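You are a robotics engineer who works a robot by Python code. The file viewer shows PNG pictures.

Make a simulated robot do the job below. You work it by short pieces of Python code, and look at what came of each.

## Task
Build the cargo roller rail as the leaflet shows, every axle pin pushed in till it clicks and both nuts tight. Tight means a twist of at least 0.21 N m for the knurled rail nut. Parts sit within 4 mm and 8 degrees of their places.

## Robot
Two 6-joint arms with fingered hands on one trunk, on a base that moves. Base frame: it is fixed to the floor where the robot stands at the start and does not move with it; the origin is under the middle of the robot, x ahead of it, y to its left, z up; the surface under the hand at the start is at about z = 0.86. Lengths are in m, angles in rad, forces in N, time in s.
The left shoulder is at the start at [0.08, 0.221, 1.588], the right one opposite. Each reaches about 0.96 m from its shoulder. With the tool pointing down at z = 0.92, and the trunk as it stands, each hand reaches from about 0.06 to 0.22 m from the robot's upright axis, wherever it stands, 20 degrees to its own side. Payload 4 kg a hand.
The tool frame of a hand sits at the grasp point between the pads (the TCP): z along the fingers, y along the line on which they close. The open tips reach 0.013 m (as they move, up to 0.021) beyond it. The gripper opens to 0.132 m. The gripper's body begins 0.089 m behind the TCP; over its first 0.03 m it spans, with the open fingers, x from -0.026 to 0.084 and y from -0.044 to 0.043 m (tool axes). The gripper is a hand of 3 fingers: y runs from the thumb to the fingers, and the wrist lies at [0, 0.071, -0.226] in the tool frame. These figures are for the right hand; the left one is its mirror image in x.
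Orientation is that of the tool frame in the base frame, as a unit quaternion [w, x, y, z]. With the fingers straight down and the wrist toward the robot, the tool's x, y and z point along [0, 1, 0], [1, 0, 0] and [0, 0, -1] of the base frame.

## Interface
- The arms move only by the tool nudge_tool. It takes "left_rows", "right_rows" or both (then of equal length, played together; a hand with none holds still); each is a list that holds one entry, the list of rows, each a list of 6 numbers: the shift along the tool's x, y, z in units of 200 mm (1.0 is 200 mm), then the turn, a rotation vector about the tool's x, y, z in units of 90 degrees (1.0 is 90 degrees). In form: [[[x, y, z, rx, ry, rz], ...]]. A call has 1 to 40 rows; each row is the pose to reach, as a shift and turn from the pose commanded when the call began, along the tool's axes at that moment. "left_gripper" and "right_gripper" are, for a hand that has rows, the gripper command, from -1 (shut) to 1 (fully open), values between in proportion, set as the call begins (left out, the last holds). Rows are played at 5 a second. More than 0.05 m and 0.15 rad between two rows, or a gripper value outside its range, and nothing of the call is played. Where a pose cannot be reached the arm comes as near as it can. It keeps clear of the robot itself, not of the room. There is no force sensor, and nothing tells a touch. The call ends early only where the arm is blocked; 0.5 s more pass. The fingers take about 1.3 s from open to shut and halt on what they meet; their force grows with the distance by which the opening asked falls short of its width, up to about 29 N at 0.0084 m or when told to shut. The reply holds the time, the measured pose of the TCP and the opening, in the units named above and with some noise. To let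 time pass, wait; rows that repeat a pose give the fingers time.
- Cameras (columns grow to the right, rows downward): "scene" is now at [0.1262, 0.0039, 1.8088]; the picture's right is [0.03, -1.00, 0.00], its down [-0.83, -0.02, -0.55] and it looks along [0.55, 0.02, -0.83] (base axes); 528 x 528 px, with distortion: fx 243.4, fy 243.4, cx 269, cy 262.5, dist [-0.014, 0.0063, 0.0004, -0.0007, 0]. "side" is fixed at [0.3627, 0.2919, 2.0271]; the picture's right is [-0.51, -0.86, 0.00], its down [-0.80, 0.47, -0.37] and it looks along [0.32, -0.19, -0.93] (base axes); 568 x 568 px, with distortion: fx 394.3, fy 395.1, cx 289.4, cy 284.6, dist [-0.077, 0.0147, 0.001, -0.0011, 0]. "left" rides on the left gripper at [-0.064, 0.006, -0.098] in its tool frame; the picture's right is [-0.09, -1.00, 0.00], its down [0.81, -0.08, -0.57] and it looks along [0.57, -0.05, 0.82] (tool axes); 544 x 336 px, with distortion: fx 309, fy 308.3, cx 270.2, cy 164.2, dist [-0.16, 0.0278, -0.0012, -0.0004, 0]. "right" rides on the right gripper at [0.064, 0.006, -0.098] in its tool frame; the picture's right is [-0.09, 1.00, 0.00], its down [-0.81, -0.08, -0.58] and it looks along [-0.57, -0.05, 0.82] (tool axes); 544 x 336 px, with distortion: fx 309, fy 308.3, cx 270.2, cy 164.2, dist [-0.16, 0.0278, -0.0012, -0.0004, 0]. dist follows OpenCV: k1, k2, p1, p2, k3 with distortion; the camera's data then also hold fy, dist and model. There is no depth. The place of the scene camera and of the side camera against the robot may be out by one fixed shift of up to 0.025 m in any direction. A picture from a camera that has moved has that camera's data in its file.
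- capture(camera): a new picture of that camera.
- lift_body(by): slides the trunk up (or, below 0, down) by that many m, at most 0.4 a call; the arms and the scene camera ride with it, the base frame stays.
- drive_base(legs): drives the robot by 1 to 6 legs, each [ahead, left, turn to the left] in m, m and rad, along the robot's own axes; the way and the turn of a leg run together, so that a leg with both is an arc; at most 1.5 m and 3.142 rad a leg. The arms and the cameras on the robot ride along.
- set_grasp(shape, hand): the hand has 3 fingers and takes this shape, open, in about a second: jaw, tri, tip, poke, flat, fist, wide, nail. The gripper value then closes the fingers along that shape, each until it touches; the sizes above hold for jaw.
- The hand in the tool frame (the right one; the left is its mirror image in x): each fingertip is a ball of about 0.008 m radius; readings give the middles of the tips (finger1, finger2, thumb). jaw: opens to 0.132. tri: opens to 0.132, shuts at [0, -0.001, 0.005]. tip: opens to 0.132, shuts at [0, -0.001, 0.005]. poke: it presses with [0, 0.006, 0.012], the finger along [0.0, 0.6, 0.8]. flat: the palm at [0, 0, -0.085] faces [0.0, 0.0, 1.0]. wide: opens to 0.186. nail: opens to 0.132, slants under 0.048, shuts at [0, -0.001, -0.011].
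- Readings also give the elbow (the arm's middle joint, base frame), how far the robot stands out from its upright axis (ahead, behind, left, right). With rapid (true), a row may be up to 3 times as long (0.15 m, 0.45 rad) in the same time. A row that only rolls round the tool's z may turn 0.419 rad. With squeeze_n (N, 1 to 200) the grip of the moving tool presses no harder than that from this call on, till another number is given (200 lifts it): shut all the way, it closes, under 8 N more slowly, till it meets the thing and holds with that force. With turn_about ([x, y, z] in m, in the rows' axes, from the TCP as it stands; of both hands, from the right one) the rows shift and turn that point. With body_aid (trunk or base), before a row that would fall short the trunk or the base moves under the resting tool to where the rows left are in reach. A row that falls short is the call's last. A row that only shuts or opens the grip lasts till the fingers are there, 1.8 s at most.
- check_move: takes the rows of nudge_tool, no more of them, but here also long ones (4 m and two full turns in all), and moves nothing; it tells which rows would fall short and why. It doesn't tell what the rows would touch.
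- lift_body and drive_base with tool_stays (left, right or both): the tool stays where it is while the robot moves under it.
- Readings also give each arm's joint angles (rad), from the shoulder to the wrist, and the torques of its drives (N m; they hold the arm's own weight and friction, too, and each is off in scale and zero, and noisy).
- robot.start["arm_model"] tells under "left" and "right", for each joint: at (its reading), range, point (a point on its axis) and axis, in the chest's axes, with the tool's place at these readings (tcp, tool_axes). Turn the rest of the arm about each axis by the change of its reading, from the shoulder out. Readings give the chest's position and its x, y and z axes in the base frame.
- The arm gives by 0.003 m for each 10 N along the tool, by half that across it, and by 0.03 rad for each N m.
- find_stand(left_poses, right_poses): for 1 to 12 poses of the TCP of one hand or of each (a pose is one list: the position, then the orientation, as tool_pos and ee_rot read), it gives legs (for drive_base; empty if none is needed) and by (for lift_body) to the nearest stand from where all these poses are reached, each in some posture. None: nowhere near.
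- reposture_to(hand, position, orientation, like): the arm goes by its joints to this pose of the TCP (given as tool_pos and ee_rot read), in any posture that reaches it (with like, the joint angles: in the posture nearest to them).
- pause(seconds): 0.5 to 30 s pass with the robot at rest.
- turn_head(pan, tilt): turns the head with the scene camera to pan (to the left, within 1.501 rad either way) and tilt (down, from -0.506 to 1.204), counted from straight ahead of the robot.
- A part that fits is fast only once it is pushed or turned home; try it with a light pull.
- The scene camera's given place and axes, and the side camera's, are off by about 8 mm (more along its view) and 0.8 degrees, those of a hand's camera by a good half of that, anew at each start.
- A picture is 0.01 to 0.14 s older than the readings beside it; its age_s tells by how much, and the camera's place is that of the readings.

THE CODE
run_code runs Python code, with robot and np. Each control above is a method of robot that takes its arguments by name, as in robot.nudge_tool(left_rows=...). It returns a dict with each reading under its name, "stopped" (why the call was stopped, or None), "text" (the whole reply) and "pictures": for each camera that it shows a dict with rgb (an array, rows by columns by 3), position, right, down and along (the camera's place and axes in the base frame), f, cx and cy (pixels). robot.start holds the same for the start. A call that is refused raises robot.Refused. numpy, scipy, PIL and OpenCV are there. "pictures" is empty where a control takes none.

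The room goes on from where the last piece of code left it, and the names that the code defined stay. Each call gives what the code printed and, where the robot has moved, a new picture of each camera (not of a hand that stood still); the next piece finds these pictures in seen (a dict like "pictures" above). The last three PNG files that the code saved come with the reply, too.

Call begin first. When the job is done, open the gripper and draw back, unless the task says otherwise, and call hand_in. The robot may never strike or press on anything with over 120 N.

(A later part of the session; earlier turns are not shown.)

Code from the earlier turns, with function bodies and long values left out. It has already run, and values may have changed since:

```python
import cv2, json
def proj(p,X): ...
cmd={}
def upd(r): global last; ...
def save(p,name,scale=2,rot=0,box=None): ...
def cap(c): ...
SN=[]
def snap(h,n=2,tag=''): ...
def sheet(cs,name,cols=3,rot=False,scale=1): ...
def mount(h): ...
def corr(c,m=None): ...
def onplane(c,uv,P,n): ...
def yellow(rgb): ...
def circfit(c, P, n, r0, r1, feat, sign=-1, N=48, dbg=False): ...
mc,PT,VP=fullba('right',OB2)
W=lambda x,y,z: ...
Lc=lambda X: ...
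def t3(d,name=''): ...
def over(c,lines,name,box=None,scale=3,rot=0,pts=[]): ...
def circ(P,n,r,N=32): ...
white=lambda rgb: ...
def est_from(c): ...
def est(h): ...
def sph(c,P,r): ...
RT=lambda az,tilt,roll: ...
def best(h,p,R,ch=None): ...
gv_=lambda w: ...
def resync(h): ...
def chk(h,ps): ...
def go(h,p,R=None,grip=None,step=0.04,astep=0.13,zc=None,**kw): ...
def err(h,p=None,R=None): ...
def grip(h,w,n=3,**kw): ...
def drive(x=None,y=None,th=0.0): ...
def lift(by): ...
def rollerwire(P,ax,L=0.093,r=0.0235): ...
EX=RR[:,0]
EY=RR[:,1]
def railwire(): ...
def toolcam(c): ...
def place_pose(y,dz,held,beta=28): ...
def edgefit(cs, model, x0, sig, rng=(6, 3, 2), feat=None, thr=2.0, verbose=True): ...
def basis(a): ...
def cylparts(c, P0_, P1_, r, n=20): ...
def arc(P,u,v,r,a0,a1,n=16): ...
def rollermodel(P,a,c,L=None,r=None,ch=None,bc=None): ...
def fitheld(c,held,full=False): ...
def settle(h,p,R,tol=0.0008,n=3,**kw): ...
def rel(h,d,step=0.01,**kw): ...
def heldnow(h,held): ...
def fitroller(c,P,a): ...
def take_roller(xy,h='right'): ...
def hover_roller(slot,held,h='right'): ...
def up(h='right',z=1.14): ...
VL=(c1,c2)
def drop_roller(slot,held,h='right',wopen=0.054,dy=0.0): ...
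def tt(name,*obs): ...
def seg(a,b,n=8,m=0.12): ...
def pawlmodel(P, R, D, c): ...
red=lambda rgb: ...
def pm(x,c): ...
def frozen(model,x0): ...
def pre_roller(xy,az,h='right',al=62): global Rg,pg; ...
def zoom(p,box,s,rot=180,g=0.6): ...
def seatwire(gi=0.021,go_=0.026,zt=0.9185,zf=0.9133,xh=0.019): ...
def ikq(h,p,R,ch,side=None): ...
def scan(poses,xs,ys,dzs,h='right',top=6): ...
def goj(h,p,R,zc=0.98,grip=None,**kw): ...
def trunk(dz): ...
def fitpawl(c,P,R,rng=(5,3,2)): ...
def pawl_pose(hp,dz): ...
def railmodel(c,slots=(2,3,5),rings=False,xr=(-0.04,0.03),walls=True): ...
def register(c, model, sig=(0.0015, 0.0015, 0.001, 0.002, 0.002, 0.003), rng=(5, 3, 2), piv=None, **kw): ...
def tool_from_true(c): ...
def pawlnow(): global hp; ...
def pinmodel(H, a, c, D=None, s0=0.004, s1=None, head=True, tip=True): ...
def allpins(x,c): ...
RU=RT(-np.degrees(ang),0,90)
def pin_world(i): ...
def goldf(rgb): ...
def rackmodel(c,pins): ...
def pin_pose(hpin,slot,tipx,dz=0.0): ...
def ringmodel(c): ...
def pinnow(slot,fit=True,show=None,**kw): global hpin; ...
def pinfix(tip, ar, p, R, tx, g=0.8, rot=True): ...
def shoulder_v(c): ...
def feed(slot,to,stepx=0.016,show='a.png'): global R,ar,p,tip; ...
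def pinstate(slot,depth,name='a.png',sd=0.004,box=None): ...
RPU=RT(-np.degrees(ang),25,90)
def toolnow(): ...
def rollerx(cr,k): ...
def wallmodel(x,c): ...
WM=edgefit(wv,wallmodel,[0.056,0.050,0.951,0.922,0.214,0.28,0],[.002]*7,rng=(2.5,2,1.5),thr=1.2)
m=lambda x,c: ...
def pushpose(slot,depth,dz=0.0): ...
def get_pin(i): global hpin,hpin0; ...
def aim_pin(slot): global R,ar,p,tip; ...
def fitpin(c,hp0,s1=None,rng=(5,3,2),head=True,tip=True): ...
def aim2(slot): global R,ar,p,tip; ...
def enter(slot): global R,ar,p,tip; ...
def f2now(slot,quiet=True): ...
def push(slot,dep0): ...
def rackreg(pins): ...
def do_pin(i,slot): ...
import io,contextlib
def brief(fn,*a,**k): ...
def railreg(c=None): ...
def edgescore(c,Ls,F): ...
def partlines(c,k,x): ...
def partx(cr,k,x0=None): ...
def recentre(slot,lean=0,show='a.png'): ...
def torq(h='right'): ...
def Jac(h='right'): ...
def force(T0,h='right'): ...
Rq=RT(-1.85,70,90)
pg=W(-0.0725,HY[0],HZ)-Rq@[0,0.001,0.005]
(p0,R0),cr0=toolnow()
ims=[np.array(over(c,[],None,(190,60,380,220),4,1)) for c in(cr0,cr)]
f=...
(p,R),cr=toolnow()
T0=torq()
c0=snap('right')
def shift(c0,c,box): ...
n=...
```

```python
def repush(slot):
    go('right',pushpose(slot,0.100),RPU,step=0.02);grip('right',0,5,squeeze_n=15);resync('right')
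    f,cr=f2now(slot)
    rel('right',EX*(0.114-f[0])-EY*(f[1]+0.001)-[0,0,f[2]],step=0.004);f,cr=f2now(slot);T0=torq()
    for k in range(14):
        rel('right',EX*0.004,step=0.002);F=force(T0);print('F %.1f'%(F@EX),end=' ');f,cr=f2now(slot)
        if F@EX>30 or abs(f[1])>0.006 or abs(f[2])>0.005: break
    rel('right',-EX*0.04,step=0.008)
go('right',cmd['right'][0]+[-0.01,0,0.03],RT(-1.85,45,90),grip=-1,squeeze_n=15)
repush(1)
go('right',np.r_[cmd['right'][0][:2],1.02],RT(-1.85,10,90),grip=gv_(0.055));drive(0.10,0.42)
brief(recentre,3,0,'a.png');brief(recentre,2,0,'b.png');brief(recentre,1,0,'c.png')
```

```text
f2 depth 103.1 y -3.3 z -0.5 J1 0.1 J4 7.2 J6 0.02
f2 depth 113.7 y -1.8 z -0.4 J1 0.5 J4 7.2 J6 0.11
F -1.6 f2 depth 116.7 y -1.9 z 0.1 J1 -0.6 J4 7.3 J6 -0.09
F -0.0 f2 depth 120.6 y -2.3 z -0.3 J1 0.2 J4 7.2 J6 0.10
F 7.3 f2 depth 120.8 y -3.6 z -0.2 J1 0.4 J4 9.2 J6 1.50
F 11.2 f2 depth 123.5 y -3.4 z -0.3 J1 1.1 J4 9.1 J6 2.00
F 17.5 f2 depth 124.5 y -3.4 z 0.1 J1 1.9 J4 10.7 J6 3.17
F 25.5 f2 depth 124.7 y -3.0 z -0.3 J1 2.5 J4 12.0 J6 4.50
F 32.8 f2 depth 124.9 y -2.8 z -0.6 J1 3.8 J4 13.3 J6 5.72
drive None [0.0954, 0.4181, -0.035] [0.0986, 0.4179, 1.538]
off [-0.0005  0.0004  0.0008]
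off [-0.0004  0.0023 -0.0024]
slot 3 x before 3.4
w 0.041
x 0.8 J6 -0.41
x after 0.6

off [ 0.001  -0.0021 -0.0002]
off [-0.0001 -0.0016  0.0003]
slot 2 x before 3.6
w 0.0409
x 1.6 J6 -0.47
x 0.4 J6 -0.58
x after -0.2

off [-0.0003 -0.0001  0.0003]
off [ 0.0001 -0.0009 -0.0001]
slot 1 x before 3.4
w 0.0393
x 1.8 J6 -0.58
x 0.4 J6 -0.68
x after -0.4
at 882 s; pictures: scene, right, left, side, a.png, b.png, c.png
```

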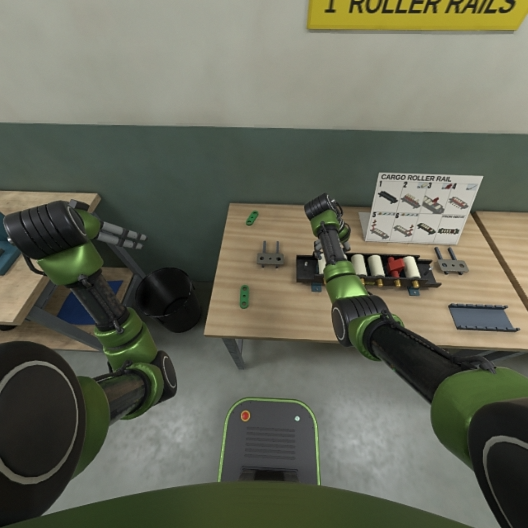

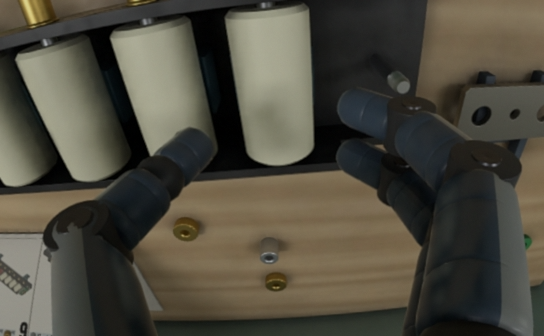

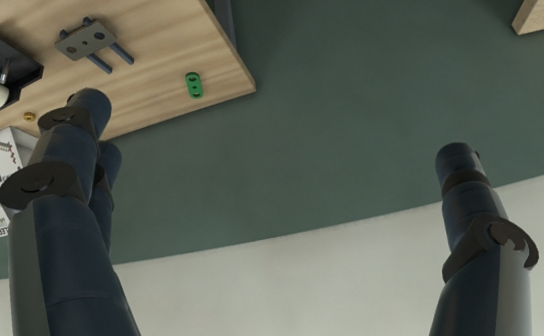

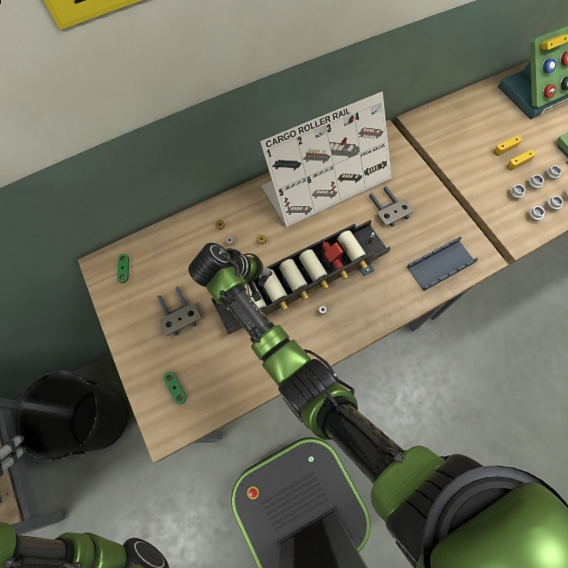

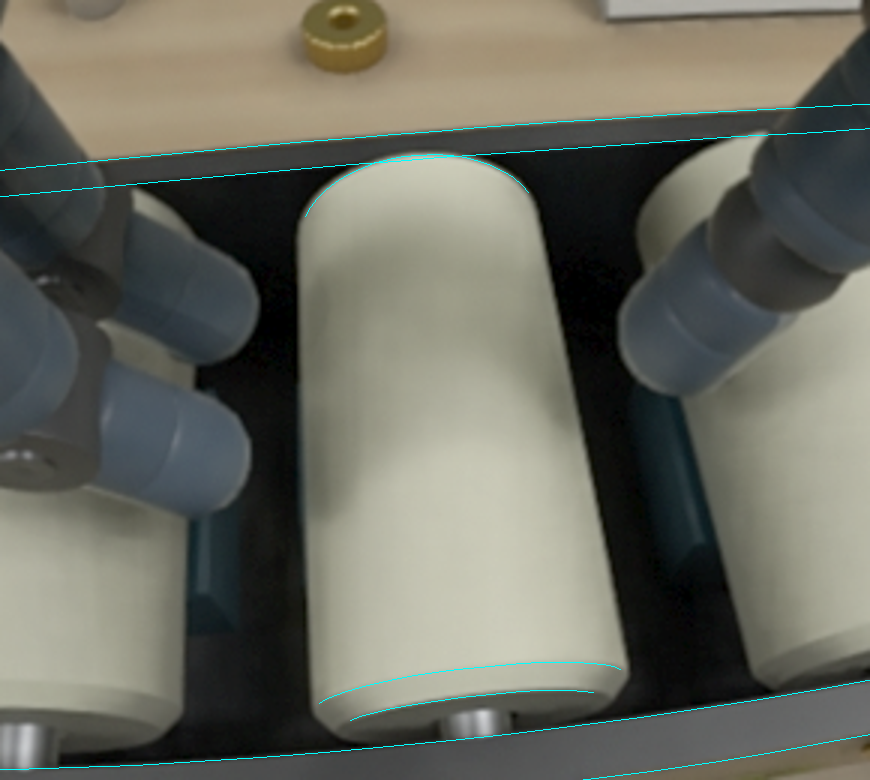

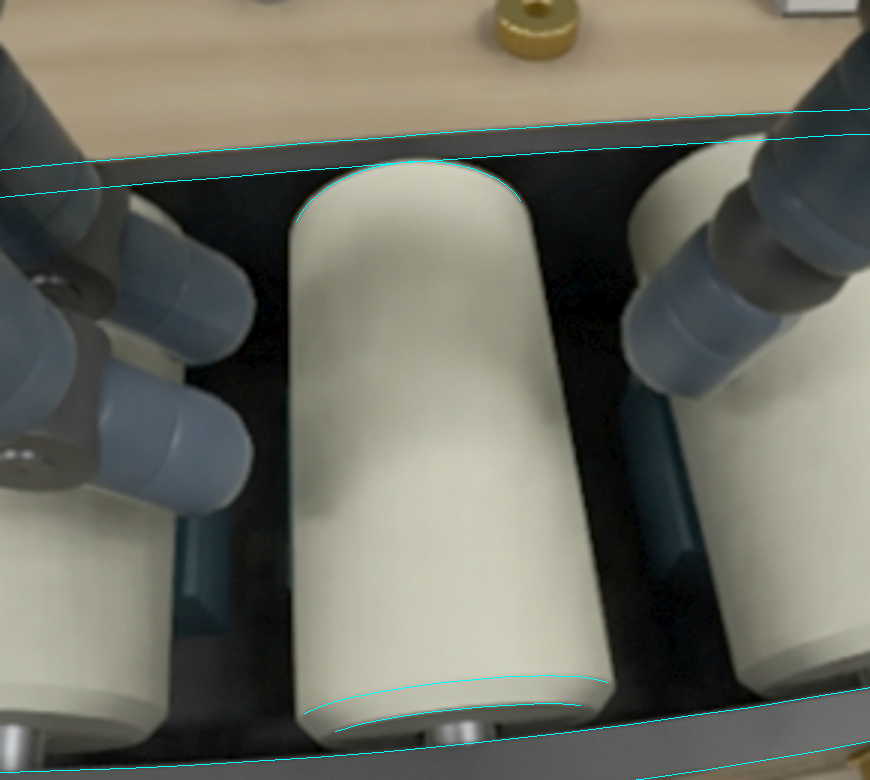

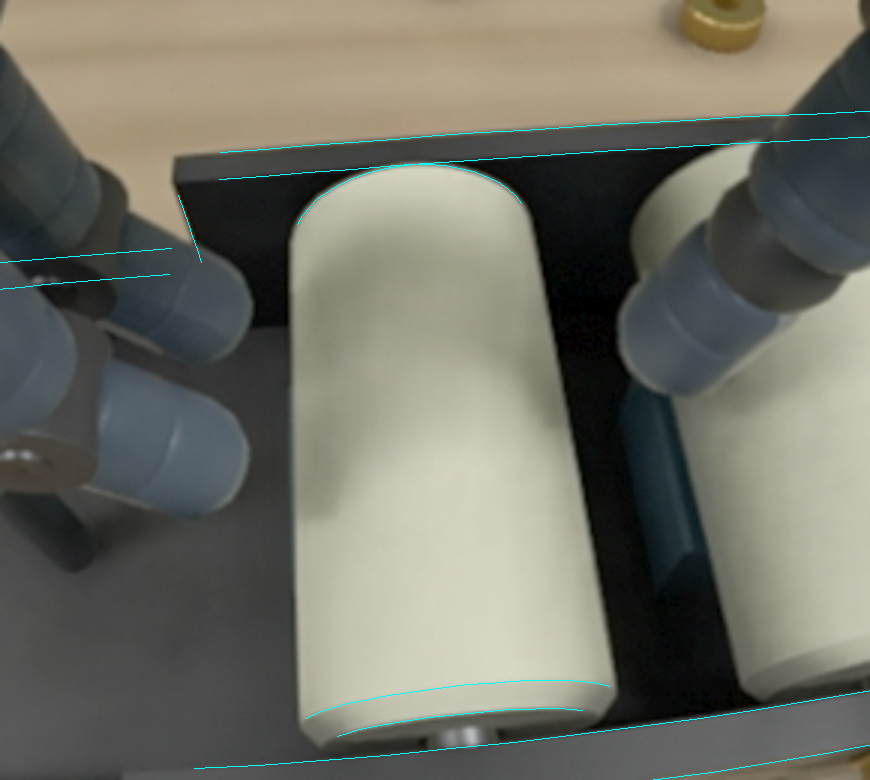

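```python
ZT=0.8606;UP=np.array([0,0,1.])
def tubemodel(P,a,ro,ri,h,c,sides=True):
    # P: middle of the top face, a: axis (up)
    S_,u,v=cylparts(c,P-a*0.001,P-a*(h-0.001),ro,6)
    L=[arc(P,u,v,ro,0,345,24),arc(P,u,v,ri,0,337,16)]
    if sides: L+=S_+[arc(P-a*h,u,v,ro,-70,70,10)]
    return L
def multifit(cs,model,x0,sig,so=0.0007,rng=(4,3,2,2),**kw):
    n=len(x0)
    def m(x,c):
        k=[i for i,a in enumerate(cs) if a is c][0];return [L+x[n+3*k:n+3*k+3] for L in model(x[:n],c)]
    x=edgefit(cs,m,np.r_[x0,np.zeros(3*len(cs))],list(sig)+[so]*3*len(cs),rng=rng,**kw);return x,m
def tiles(cs,x,m,P,r,name,s=5,cols=4):
    ims=[]
    for c in cs:
        u,v=proj(c,P)[0].astype(int);ims.append(np.array(over(c,m(x,c),None,(u-r,v-r,u+r,v+r),s)))
    while len(ims)%cols: ims.append(ims[0]*0)
    save(np.vstack([np.hstack(ims[i:i+cols]) for i in range(0,len(ims),cols)]),name,1)
def views(P,n=6,lo=0,hi=10**6,maxd=0.33):
    out=[]
    for c in SN[lo:hi]:
        if c['h']!='right': continue
        d=P-c['position']
        if d@c['along']<0.05 or np.linalg.norm(d)>maxd or d@c['along']/np.linalg.norm(d)<0.7: continue
        u,v=proj(c,P)[0]
        if 30<u<514 and 25<v<311 and (v<70 or (c['w']>0.12 and 165<u<395) ): out.append(c)
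    sel=[]
    for c in sorted(out,key=lambda c:np.linalg.norm(P-c['position'])):
        d=(P-c['position']);d/=np.linalg.norm(d)
        if all(d@((P-o['position'])/np.linalg.norm(P-o['position']))<0.985 for o in sel): sel.append(c)
    return [corr(c) for c in sel[:n]]
cs=views(PT['sp2'],8)
x,m=multifit(cs,lambda x,c:tubemodel(x[:3],UP,x[3],x[4],x[2]-ZT,c),np.r_[PT['sp2'],0.010,0.0055],[.002]*3+[.002]*2);print('spacer',x[:5]);SP2=x[:5]
tiles(cs,x,m,PT['sp2']-[0,0,0.01],40,'a.png')
cs=views(PT['n2'],8,maxd=0.36)
x,m=multifit(cs,lambda x,c:tubemodel(x[:3],UP,x[3],x[4],x[2]-ZT,c),np.r_[PT['n2'],0.014,0.005],[.002]*3+[.002]*2);print('nut',x[:5]);NU2=x[:5]
tiles(cs,x,m,PT['n2']-[0,0,0.005],30,'b.png',6.5)
```

```text
fit n 455 med px 0.25 inl 0.76
spacer [0.618  0.0407 0.8858 0.0106 0.006 ]
fit n 135 med px 0.22 inl 0.89
nut [0.9289 0.0821 0.8733 0.0144 0.0056]
at 882 s; pictures: a.png, b.png
```

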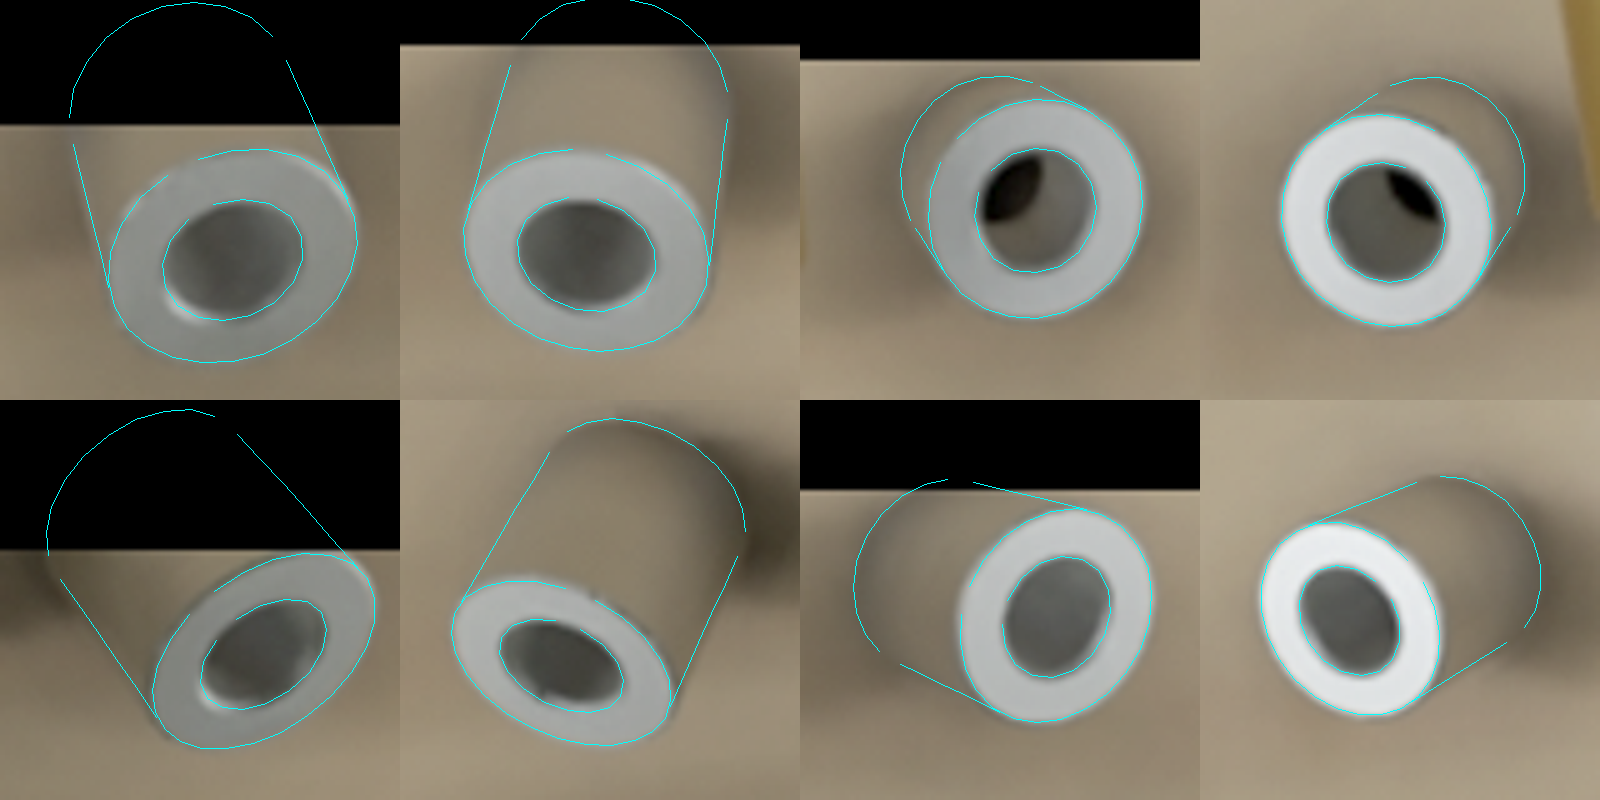

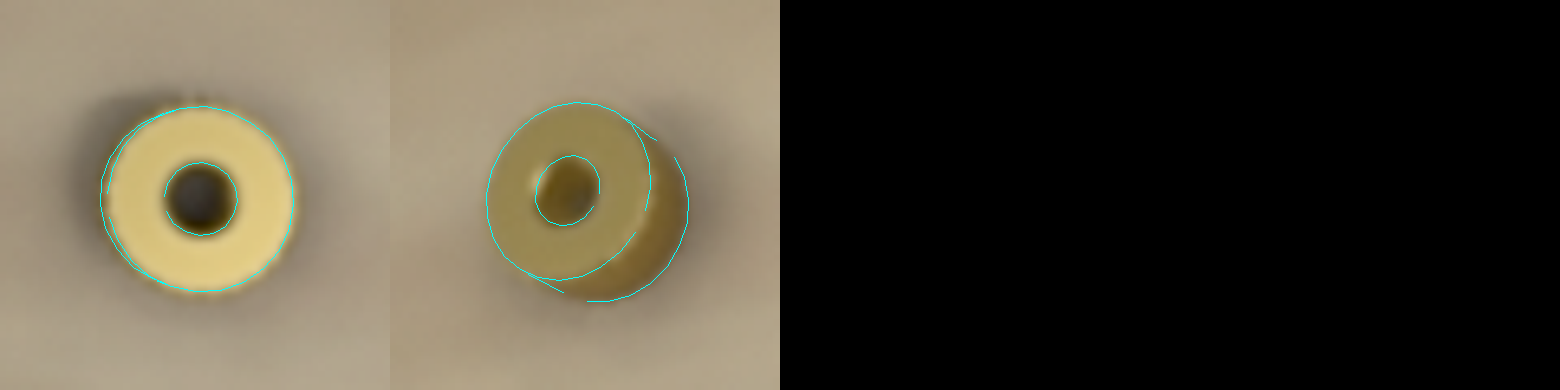

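```python
s=cap('side');save(s,'side.png',2)
s2=cap('scene');save(s2,'scene.png',2)
import os,glob
print(os.getcwd(),sorted(glob.glob('*.png'),key=os.path.getmtime)[:60])
```

```text
/workdir/runs/start0 ['c.png', 'a.png', 'b.png', 'side.png', 'scene.png']
at 882 s; pictures: side.png, scene.png
```

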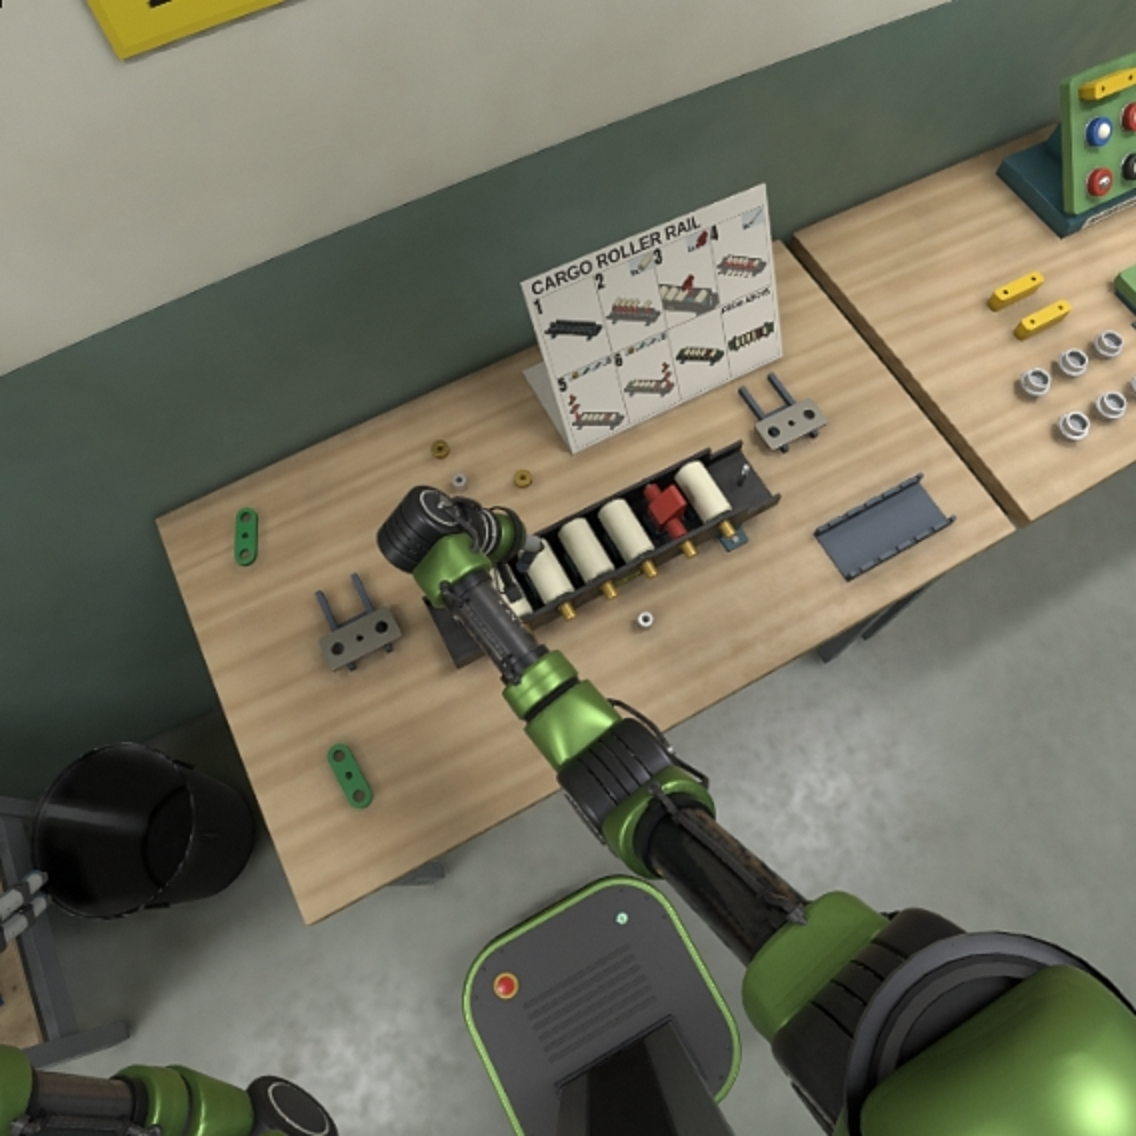

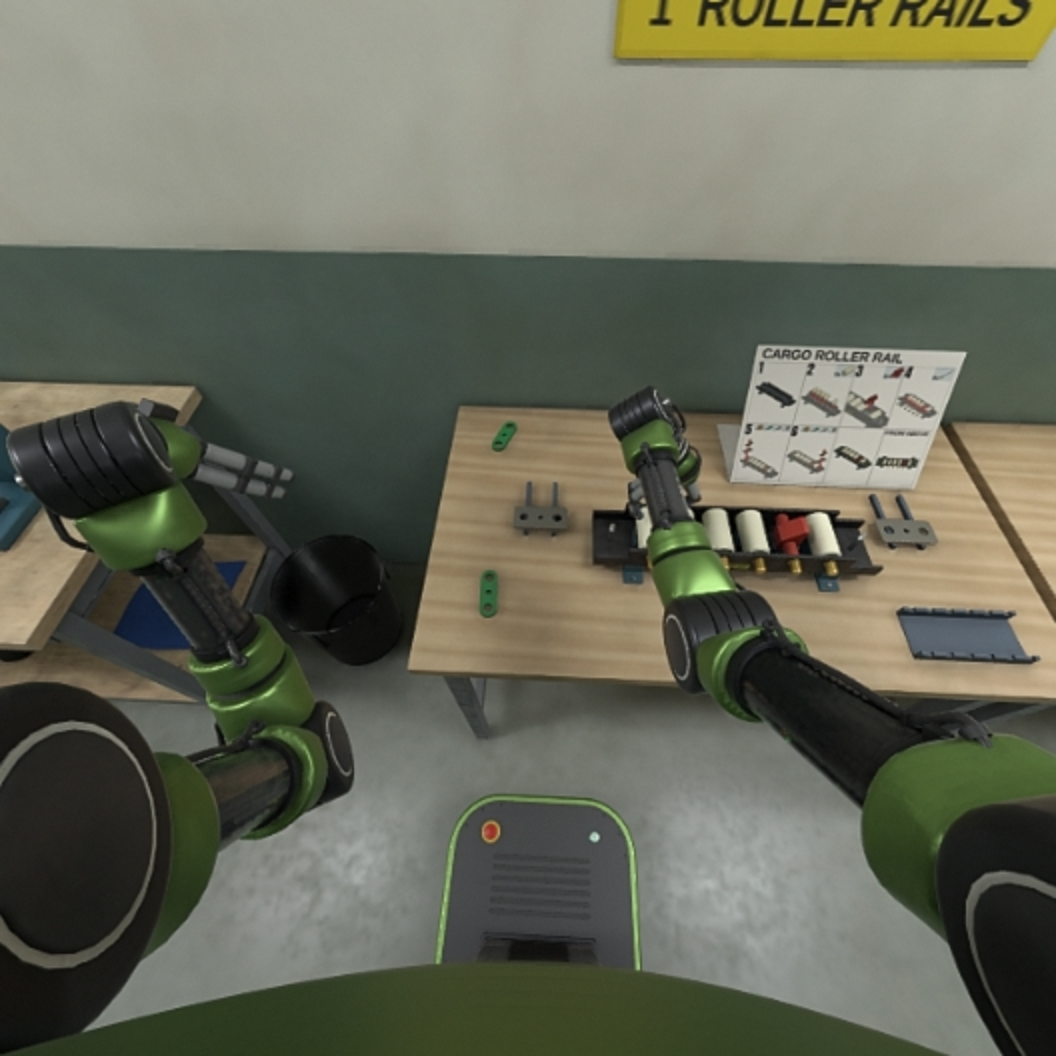

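```python
save(SN[5],'a.png',3,rot=1);save(SN[11],'b.png',3,rot=1)
sheet([VL[0],VL[1]],'c.png',cols=1,scale=2)
```

```text
at 882 s; pictures: a.png, b.png, c.png
```

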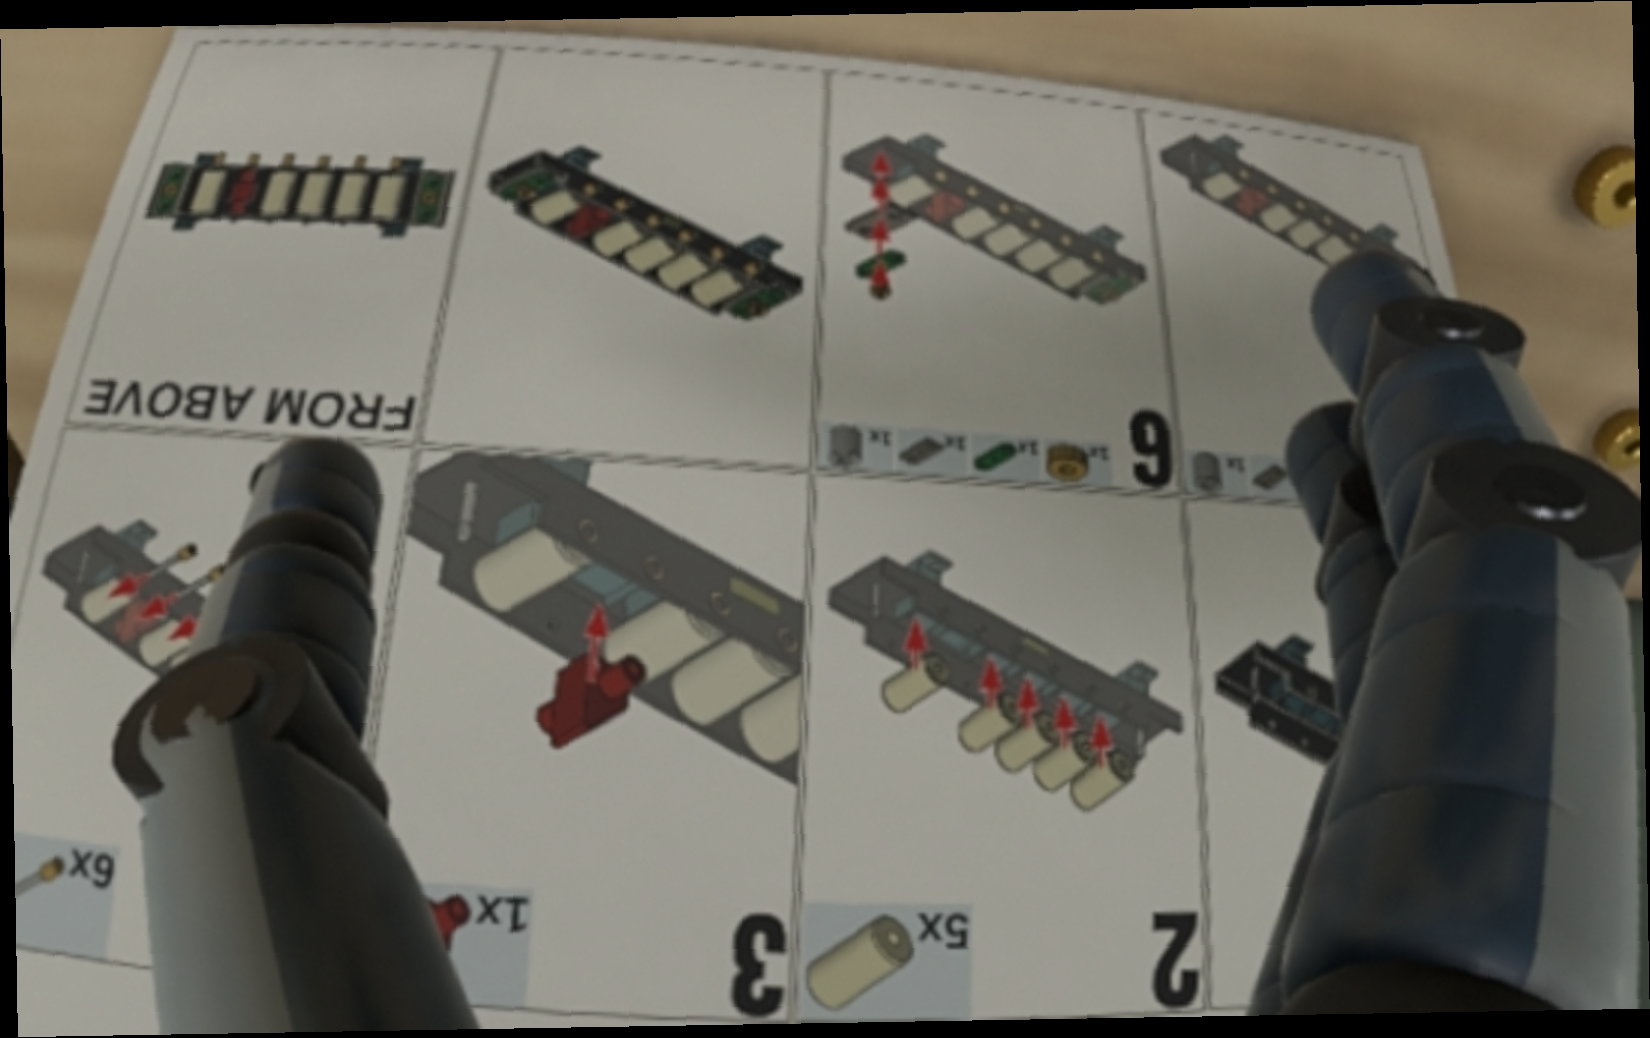

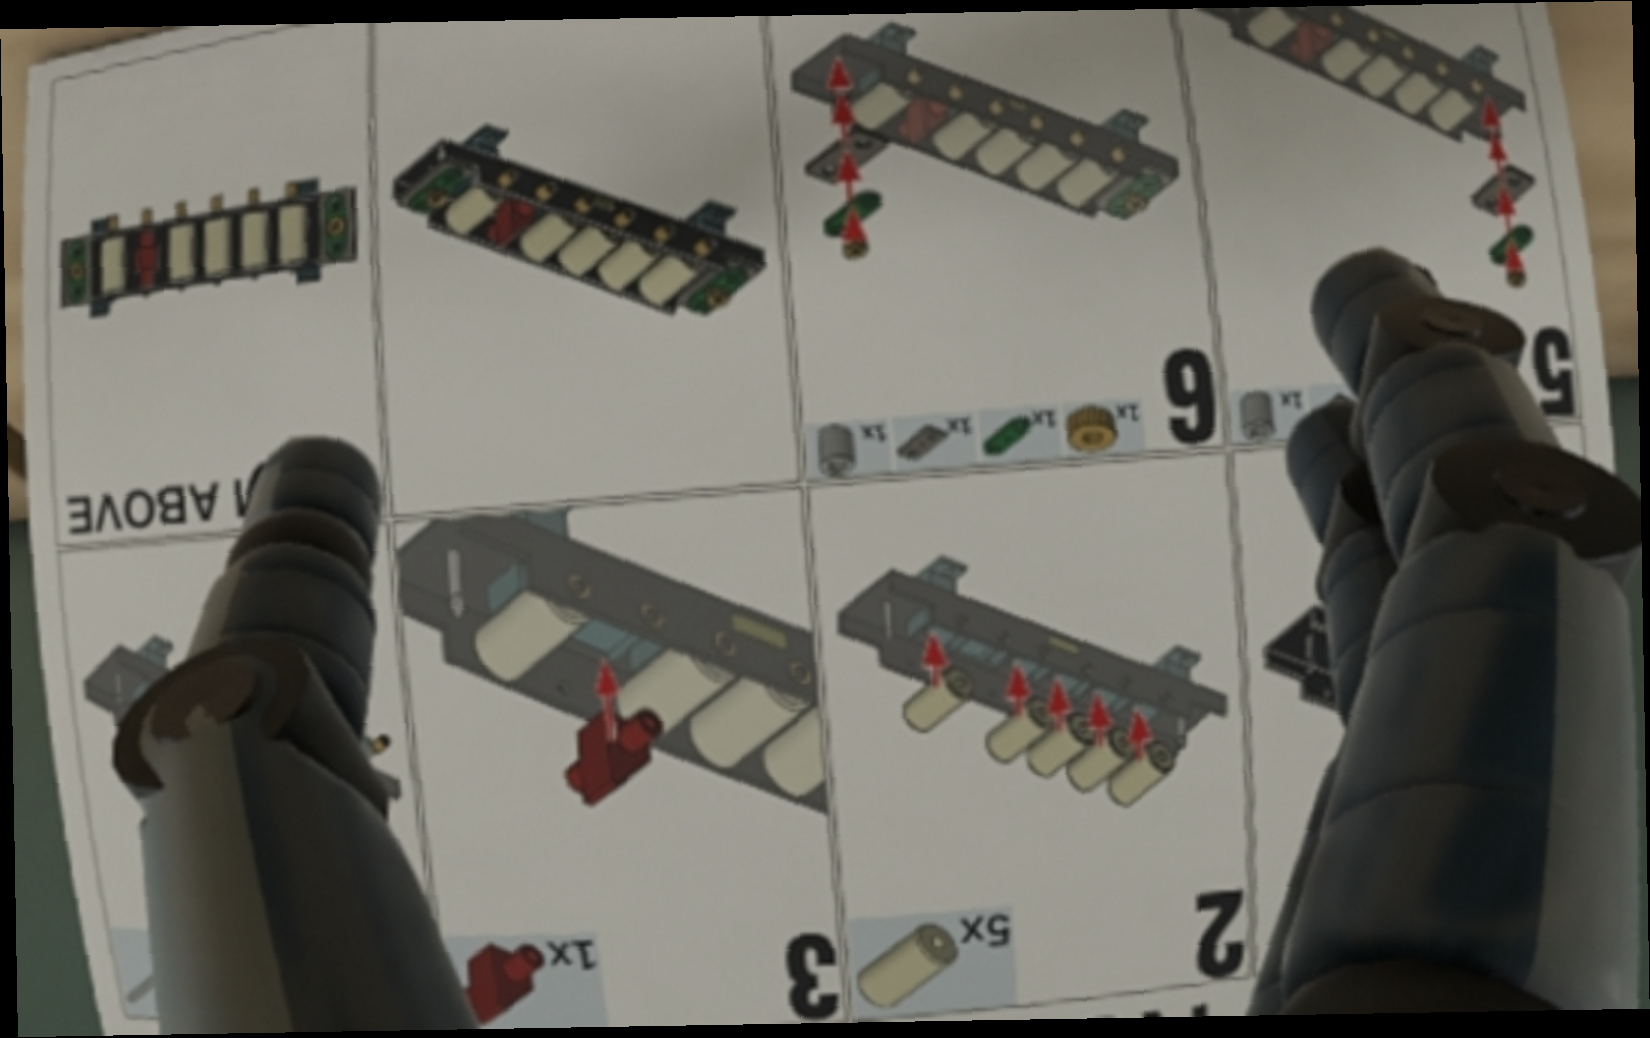

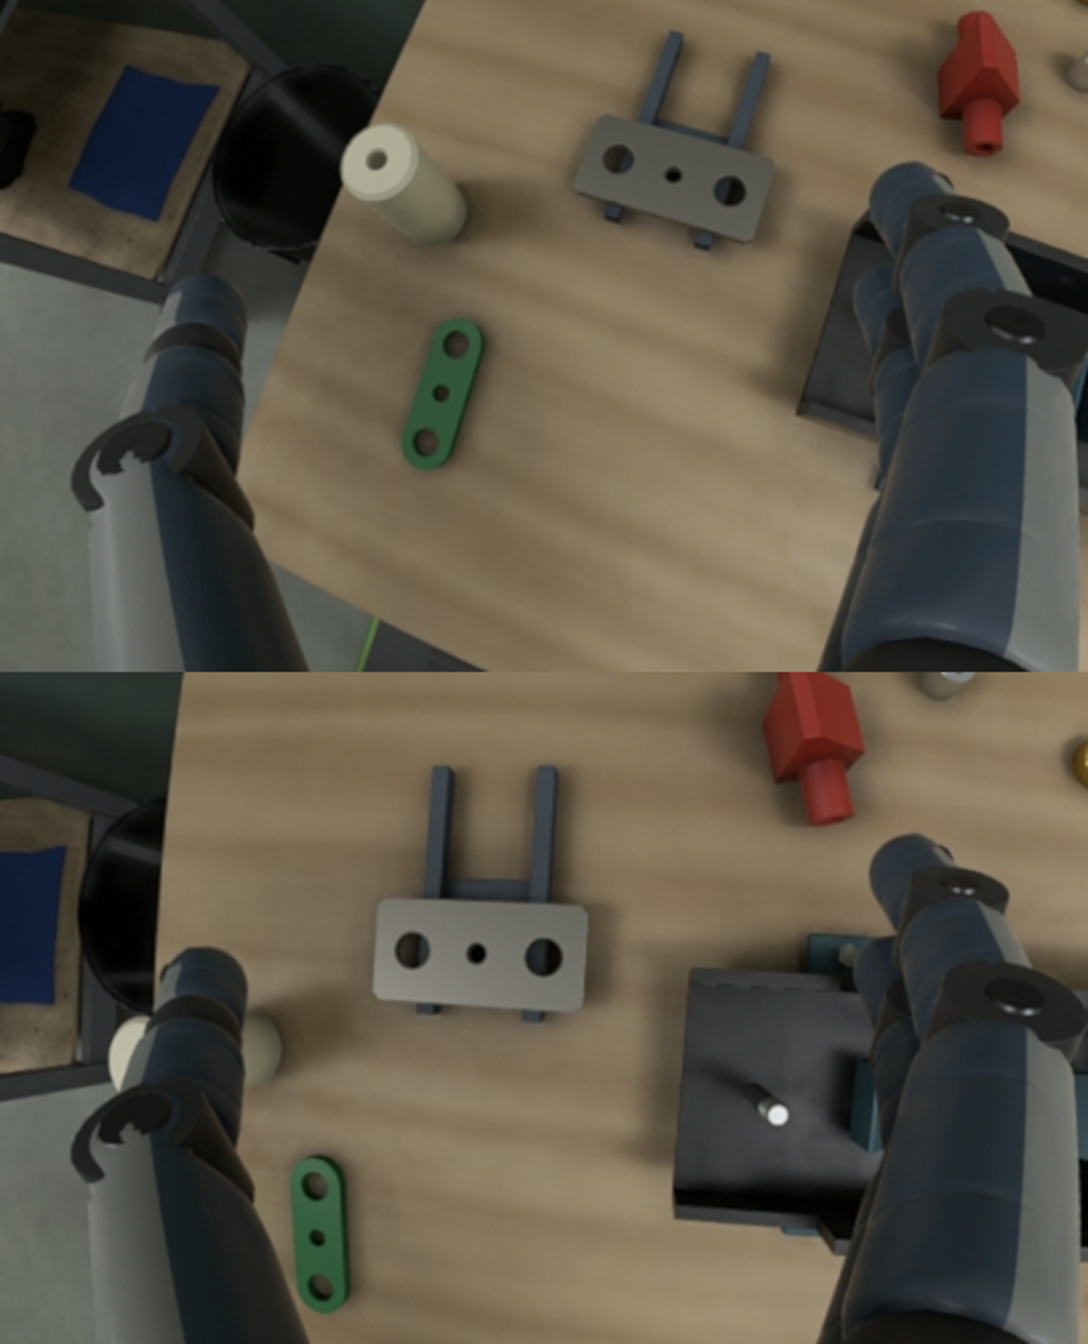

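```python
h='right'
go(h,W(0,0.17,1.05),RU,grip=1.0)
ST=[]
for p,R in[(W(0.0,0.235,1.02),RT(0,0,92)),(W(0.0,0.2445,0.985),RT(0,0,92)),(W(0.0,0.2445,1.01),RT(0,0,130)),(W(0.0,0.2445,1.01),RT(0,0,170))]:
    try:
        go(h,p,R);upd(robot.pause(seconds=0.5));ST.append(snap(h,3));err(h)
    except Exception as e: print(e)
sheet(ST,'a.png',cols=2,rot=True,scale=1.5)
```

```text
right at [0.7478 0.2734 1.0191] err mm [ 1.5  0.8 -0.9] deg [-0.02 -0.27 -0.5 ] w 0.1318 q [-0.28  0.61  0.    1.05 -0.7  -1.78 -1.45]
right at [0.7493 0.2808 0.9846] err mm [ 2.7 -1.3 -0.4] deg [ 0.04 -0.31 -0.57] w 0.1318 q [-0.3   0.64  0.    0.91 -0.68 -1.7  -1.36]
right at [0.7507 0.2805 1.0113] err mm [ 4.1 -1.5  1.3] deg [-0.1  -0.17 -0.62] w 0.1318 q [-0.29  0.48  0.    1.25 -0.64 -1.42 -2.  ]
right at [0.749  0.281  1.0106] err mm [ 2.3 -1.   0.6] deg [-0.02  0.08 -0.33] w 0.1318 q [-0.22  0.38  0.    1.4  -0.26 -1.13 -2.74]
at 891 s; pictures: scene, right, side, a.png
```

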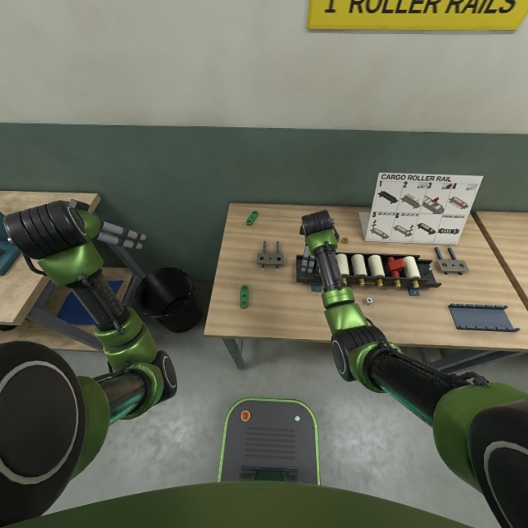

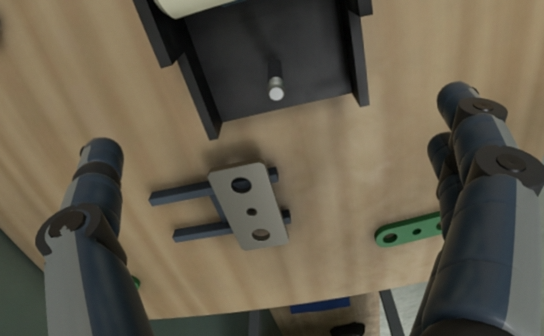

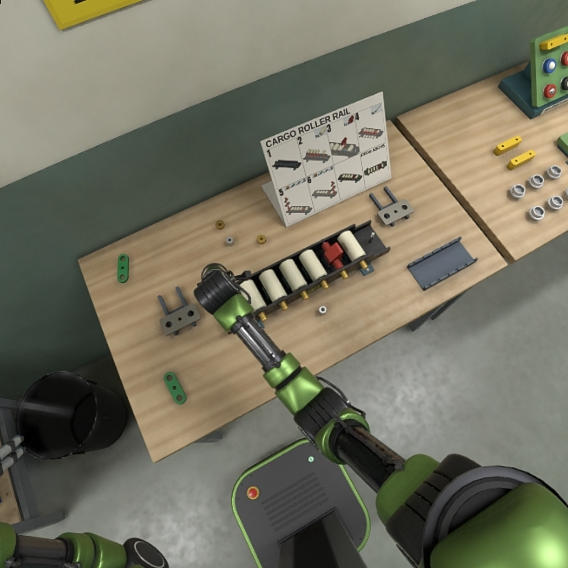

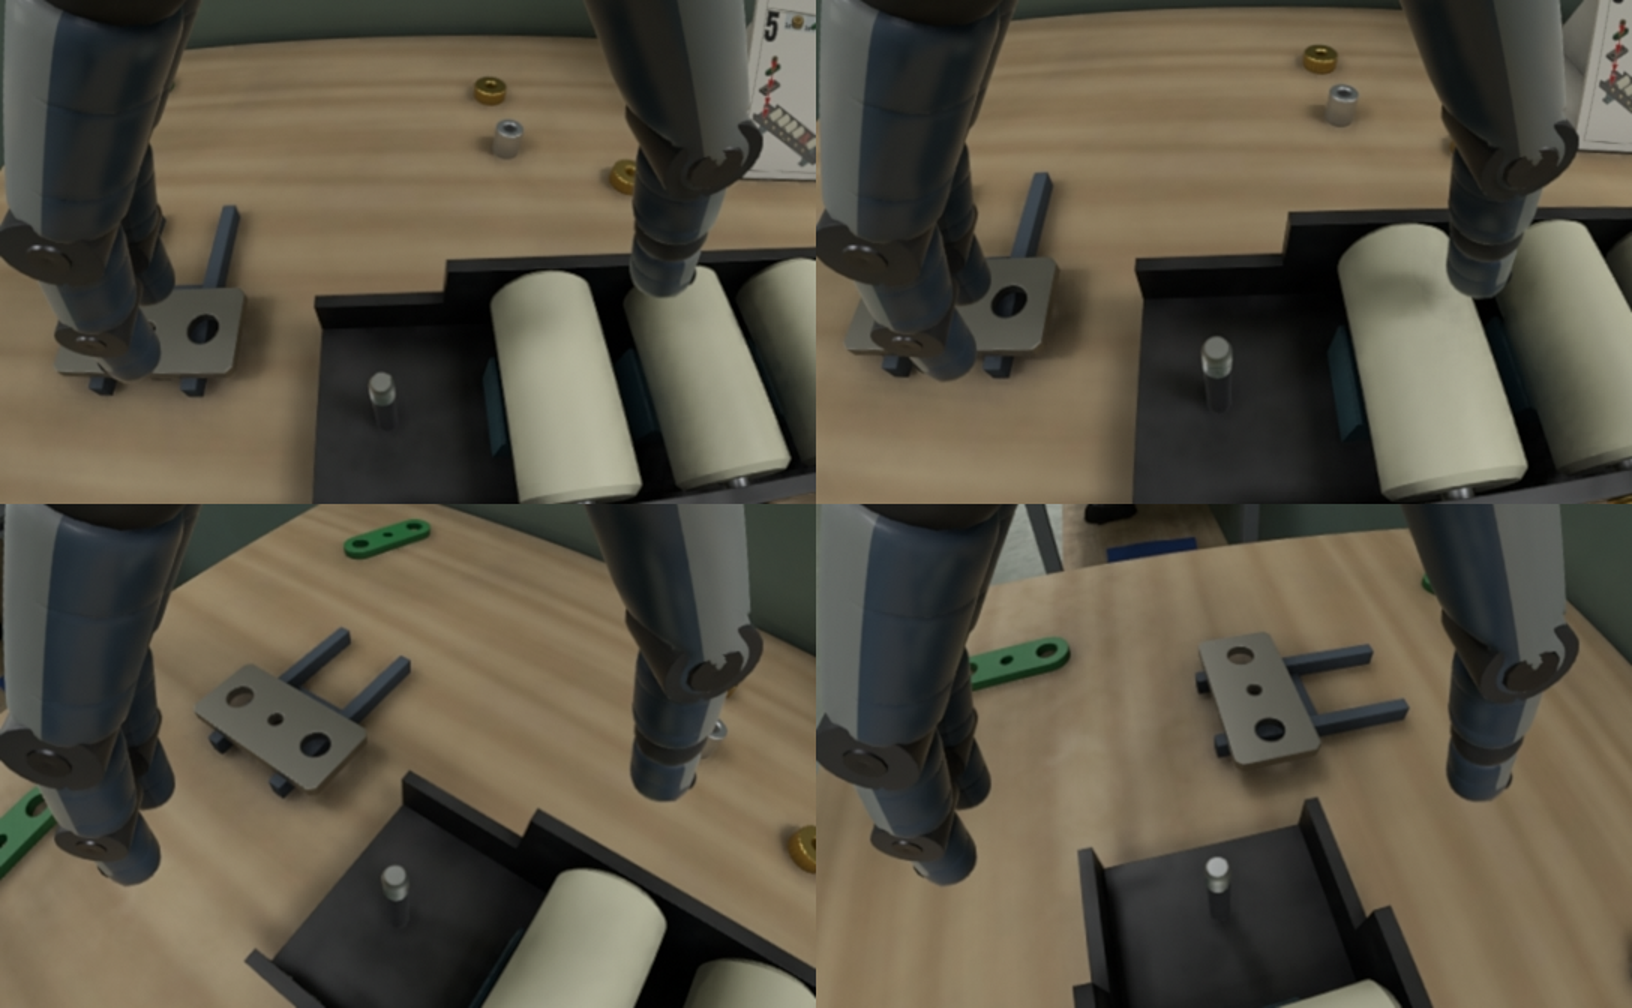

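```python
print(WM)
STr=[railreg(c) for c in ST]
SL=W(0,0.2445,0.9495)
m=lambda x,c:[circ(SL,UP,0.004),circ(SL-UP*0.0555,UP,0.004)]
tiles(STr,None,m,SL-UP*0.02,40,'a.png',s=6,cols=4)
tiles(STr,None,lambda x,c:[],SL-UP*0.02,40,'b.png',s=6,cols=4)
ims=[np.array(over(c,wallmodel(WM,c),None,None,1.5,1)) for c in STr];save(np.vstack([np.hstack(ims[:2]),np.hstack(ims[2:])]),'c.png',1)
```

```text
[0.058  0.0509 0.9488 0.9203 0.2142 0.2792 0.0003]
fit n 155 med px 0.23 inl 0.87
 reg mm [-1.   0.1  0.7] deg [ 0.32 -0.    0.07]
fit n 113 med px 0.20 inl 0.91
 reg mm [-1.   0.1  0.7] deg [ 0.24 -0.01 -0.06]
fit n 92 med px 0.18 inl 0.90
 reg mm [-0.1  0.7  1.4] deg [ 0.06 -0.01 -0.08]
fit n 69 med px 0.17 inl 0.97
 reg mm [0.2 0.7 1.4] deg [ 0.01 -0.01 -0.05]
at 891 s; pictures: a.png, b.png, c.png
```

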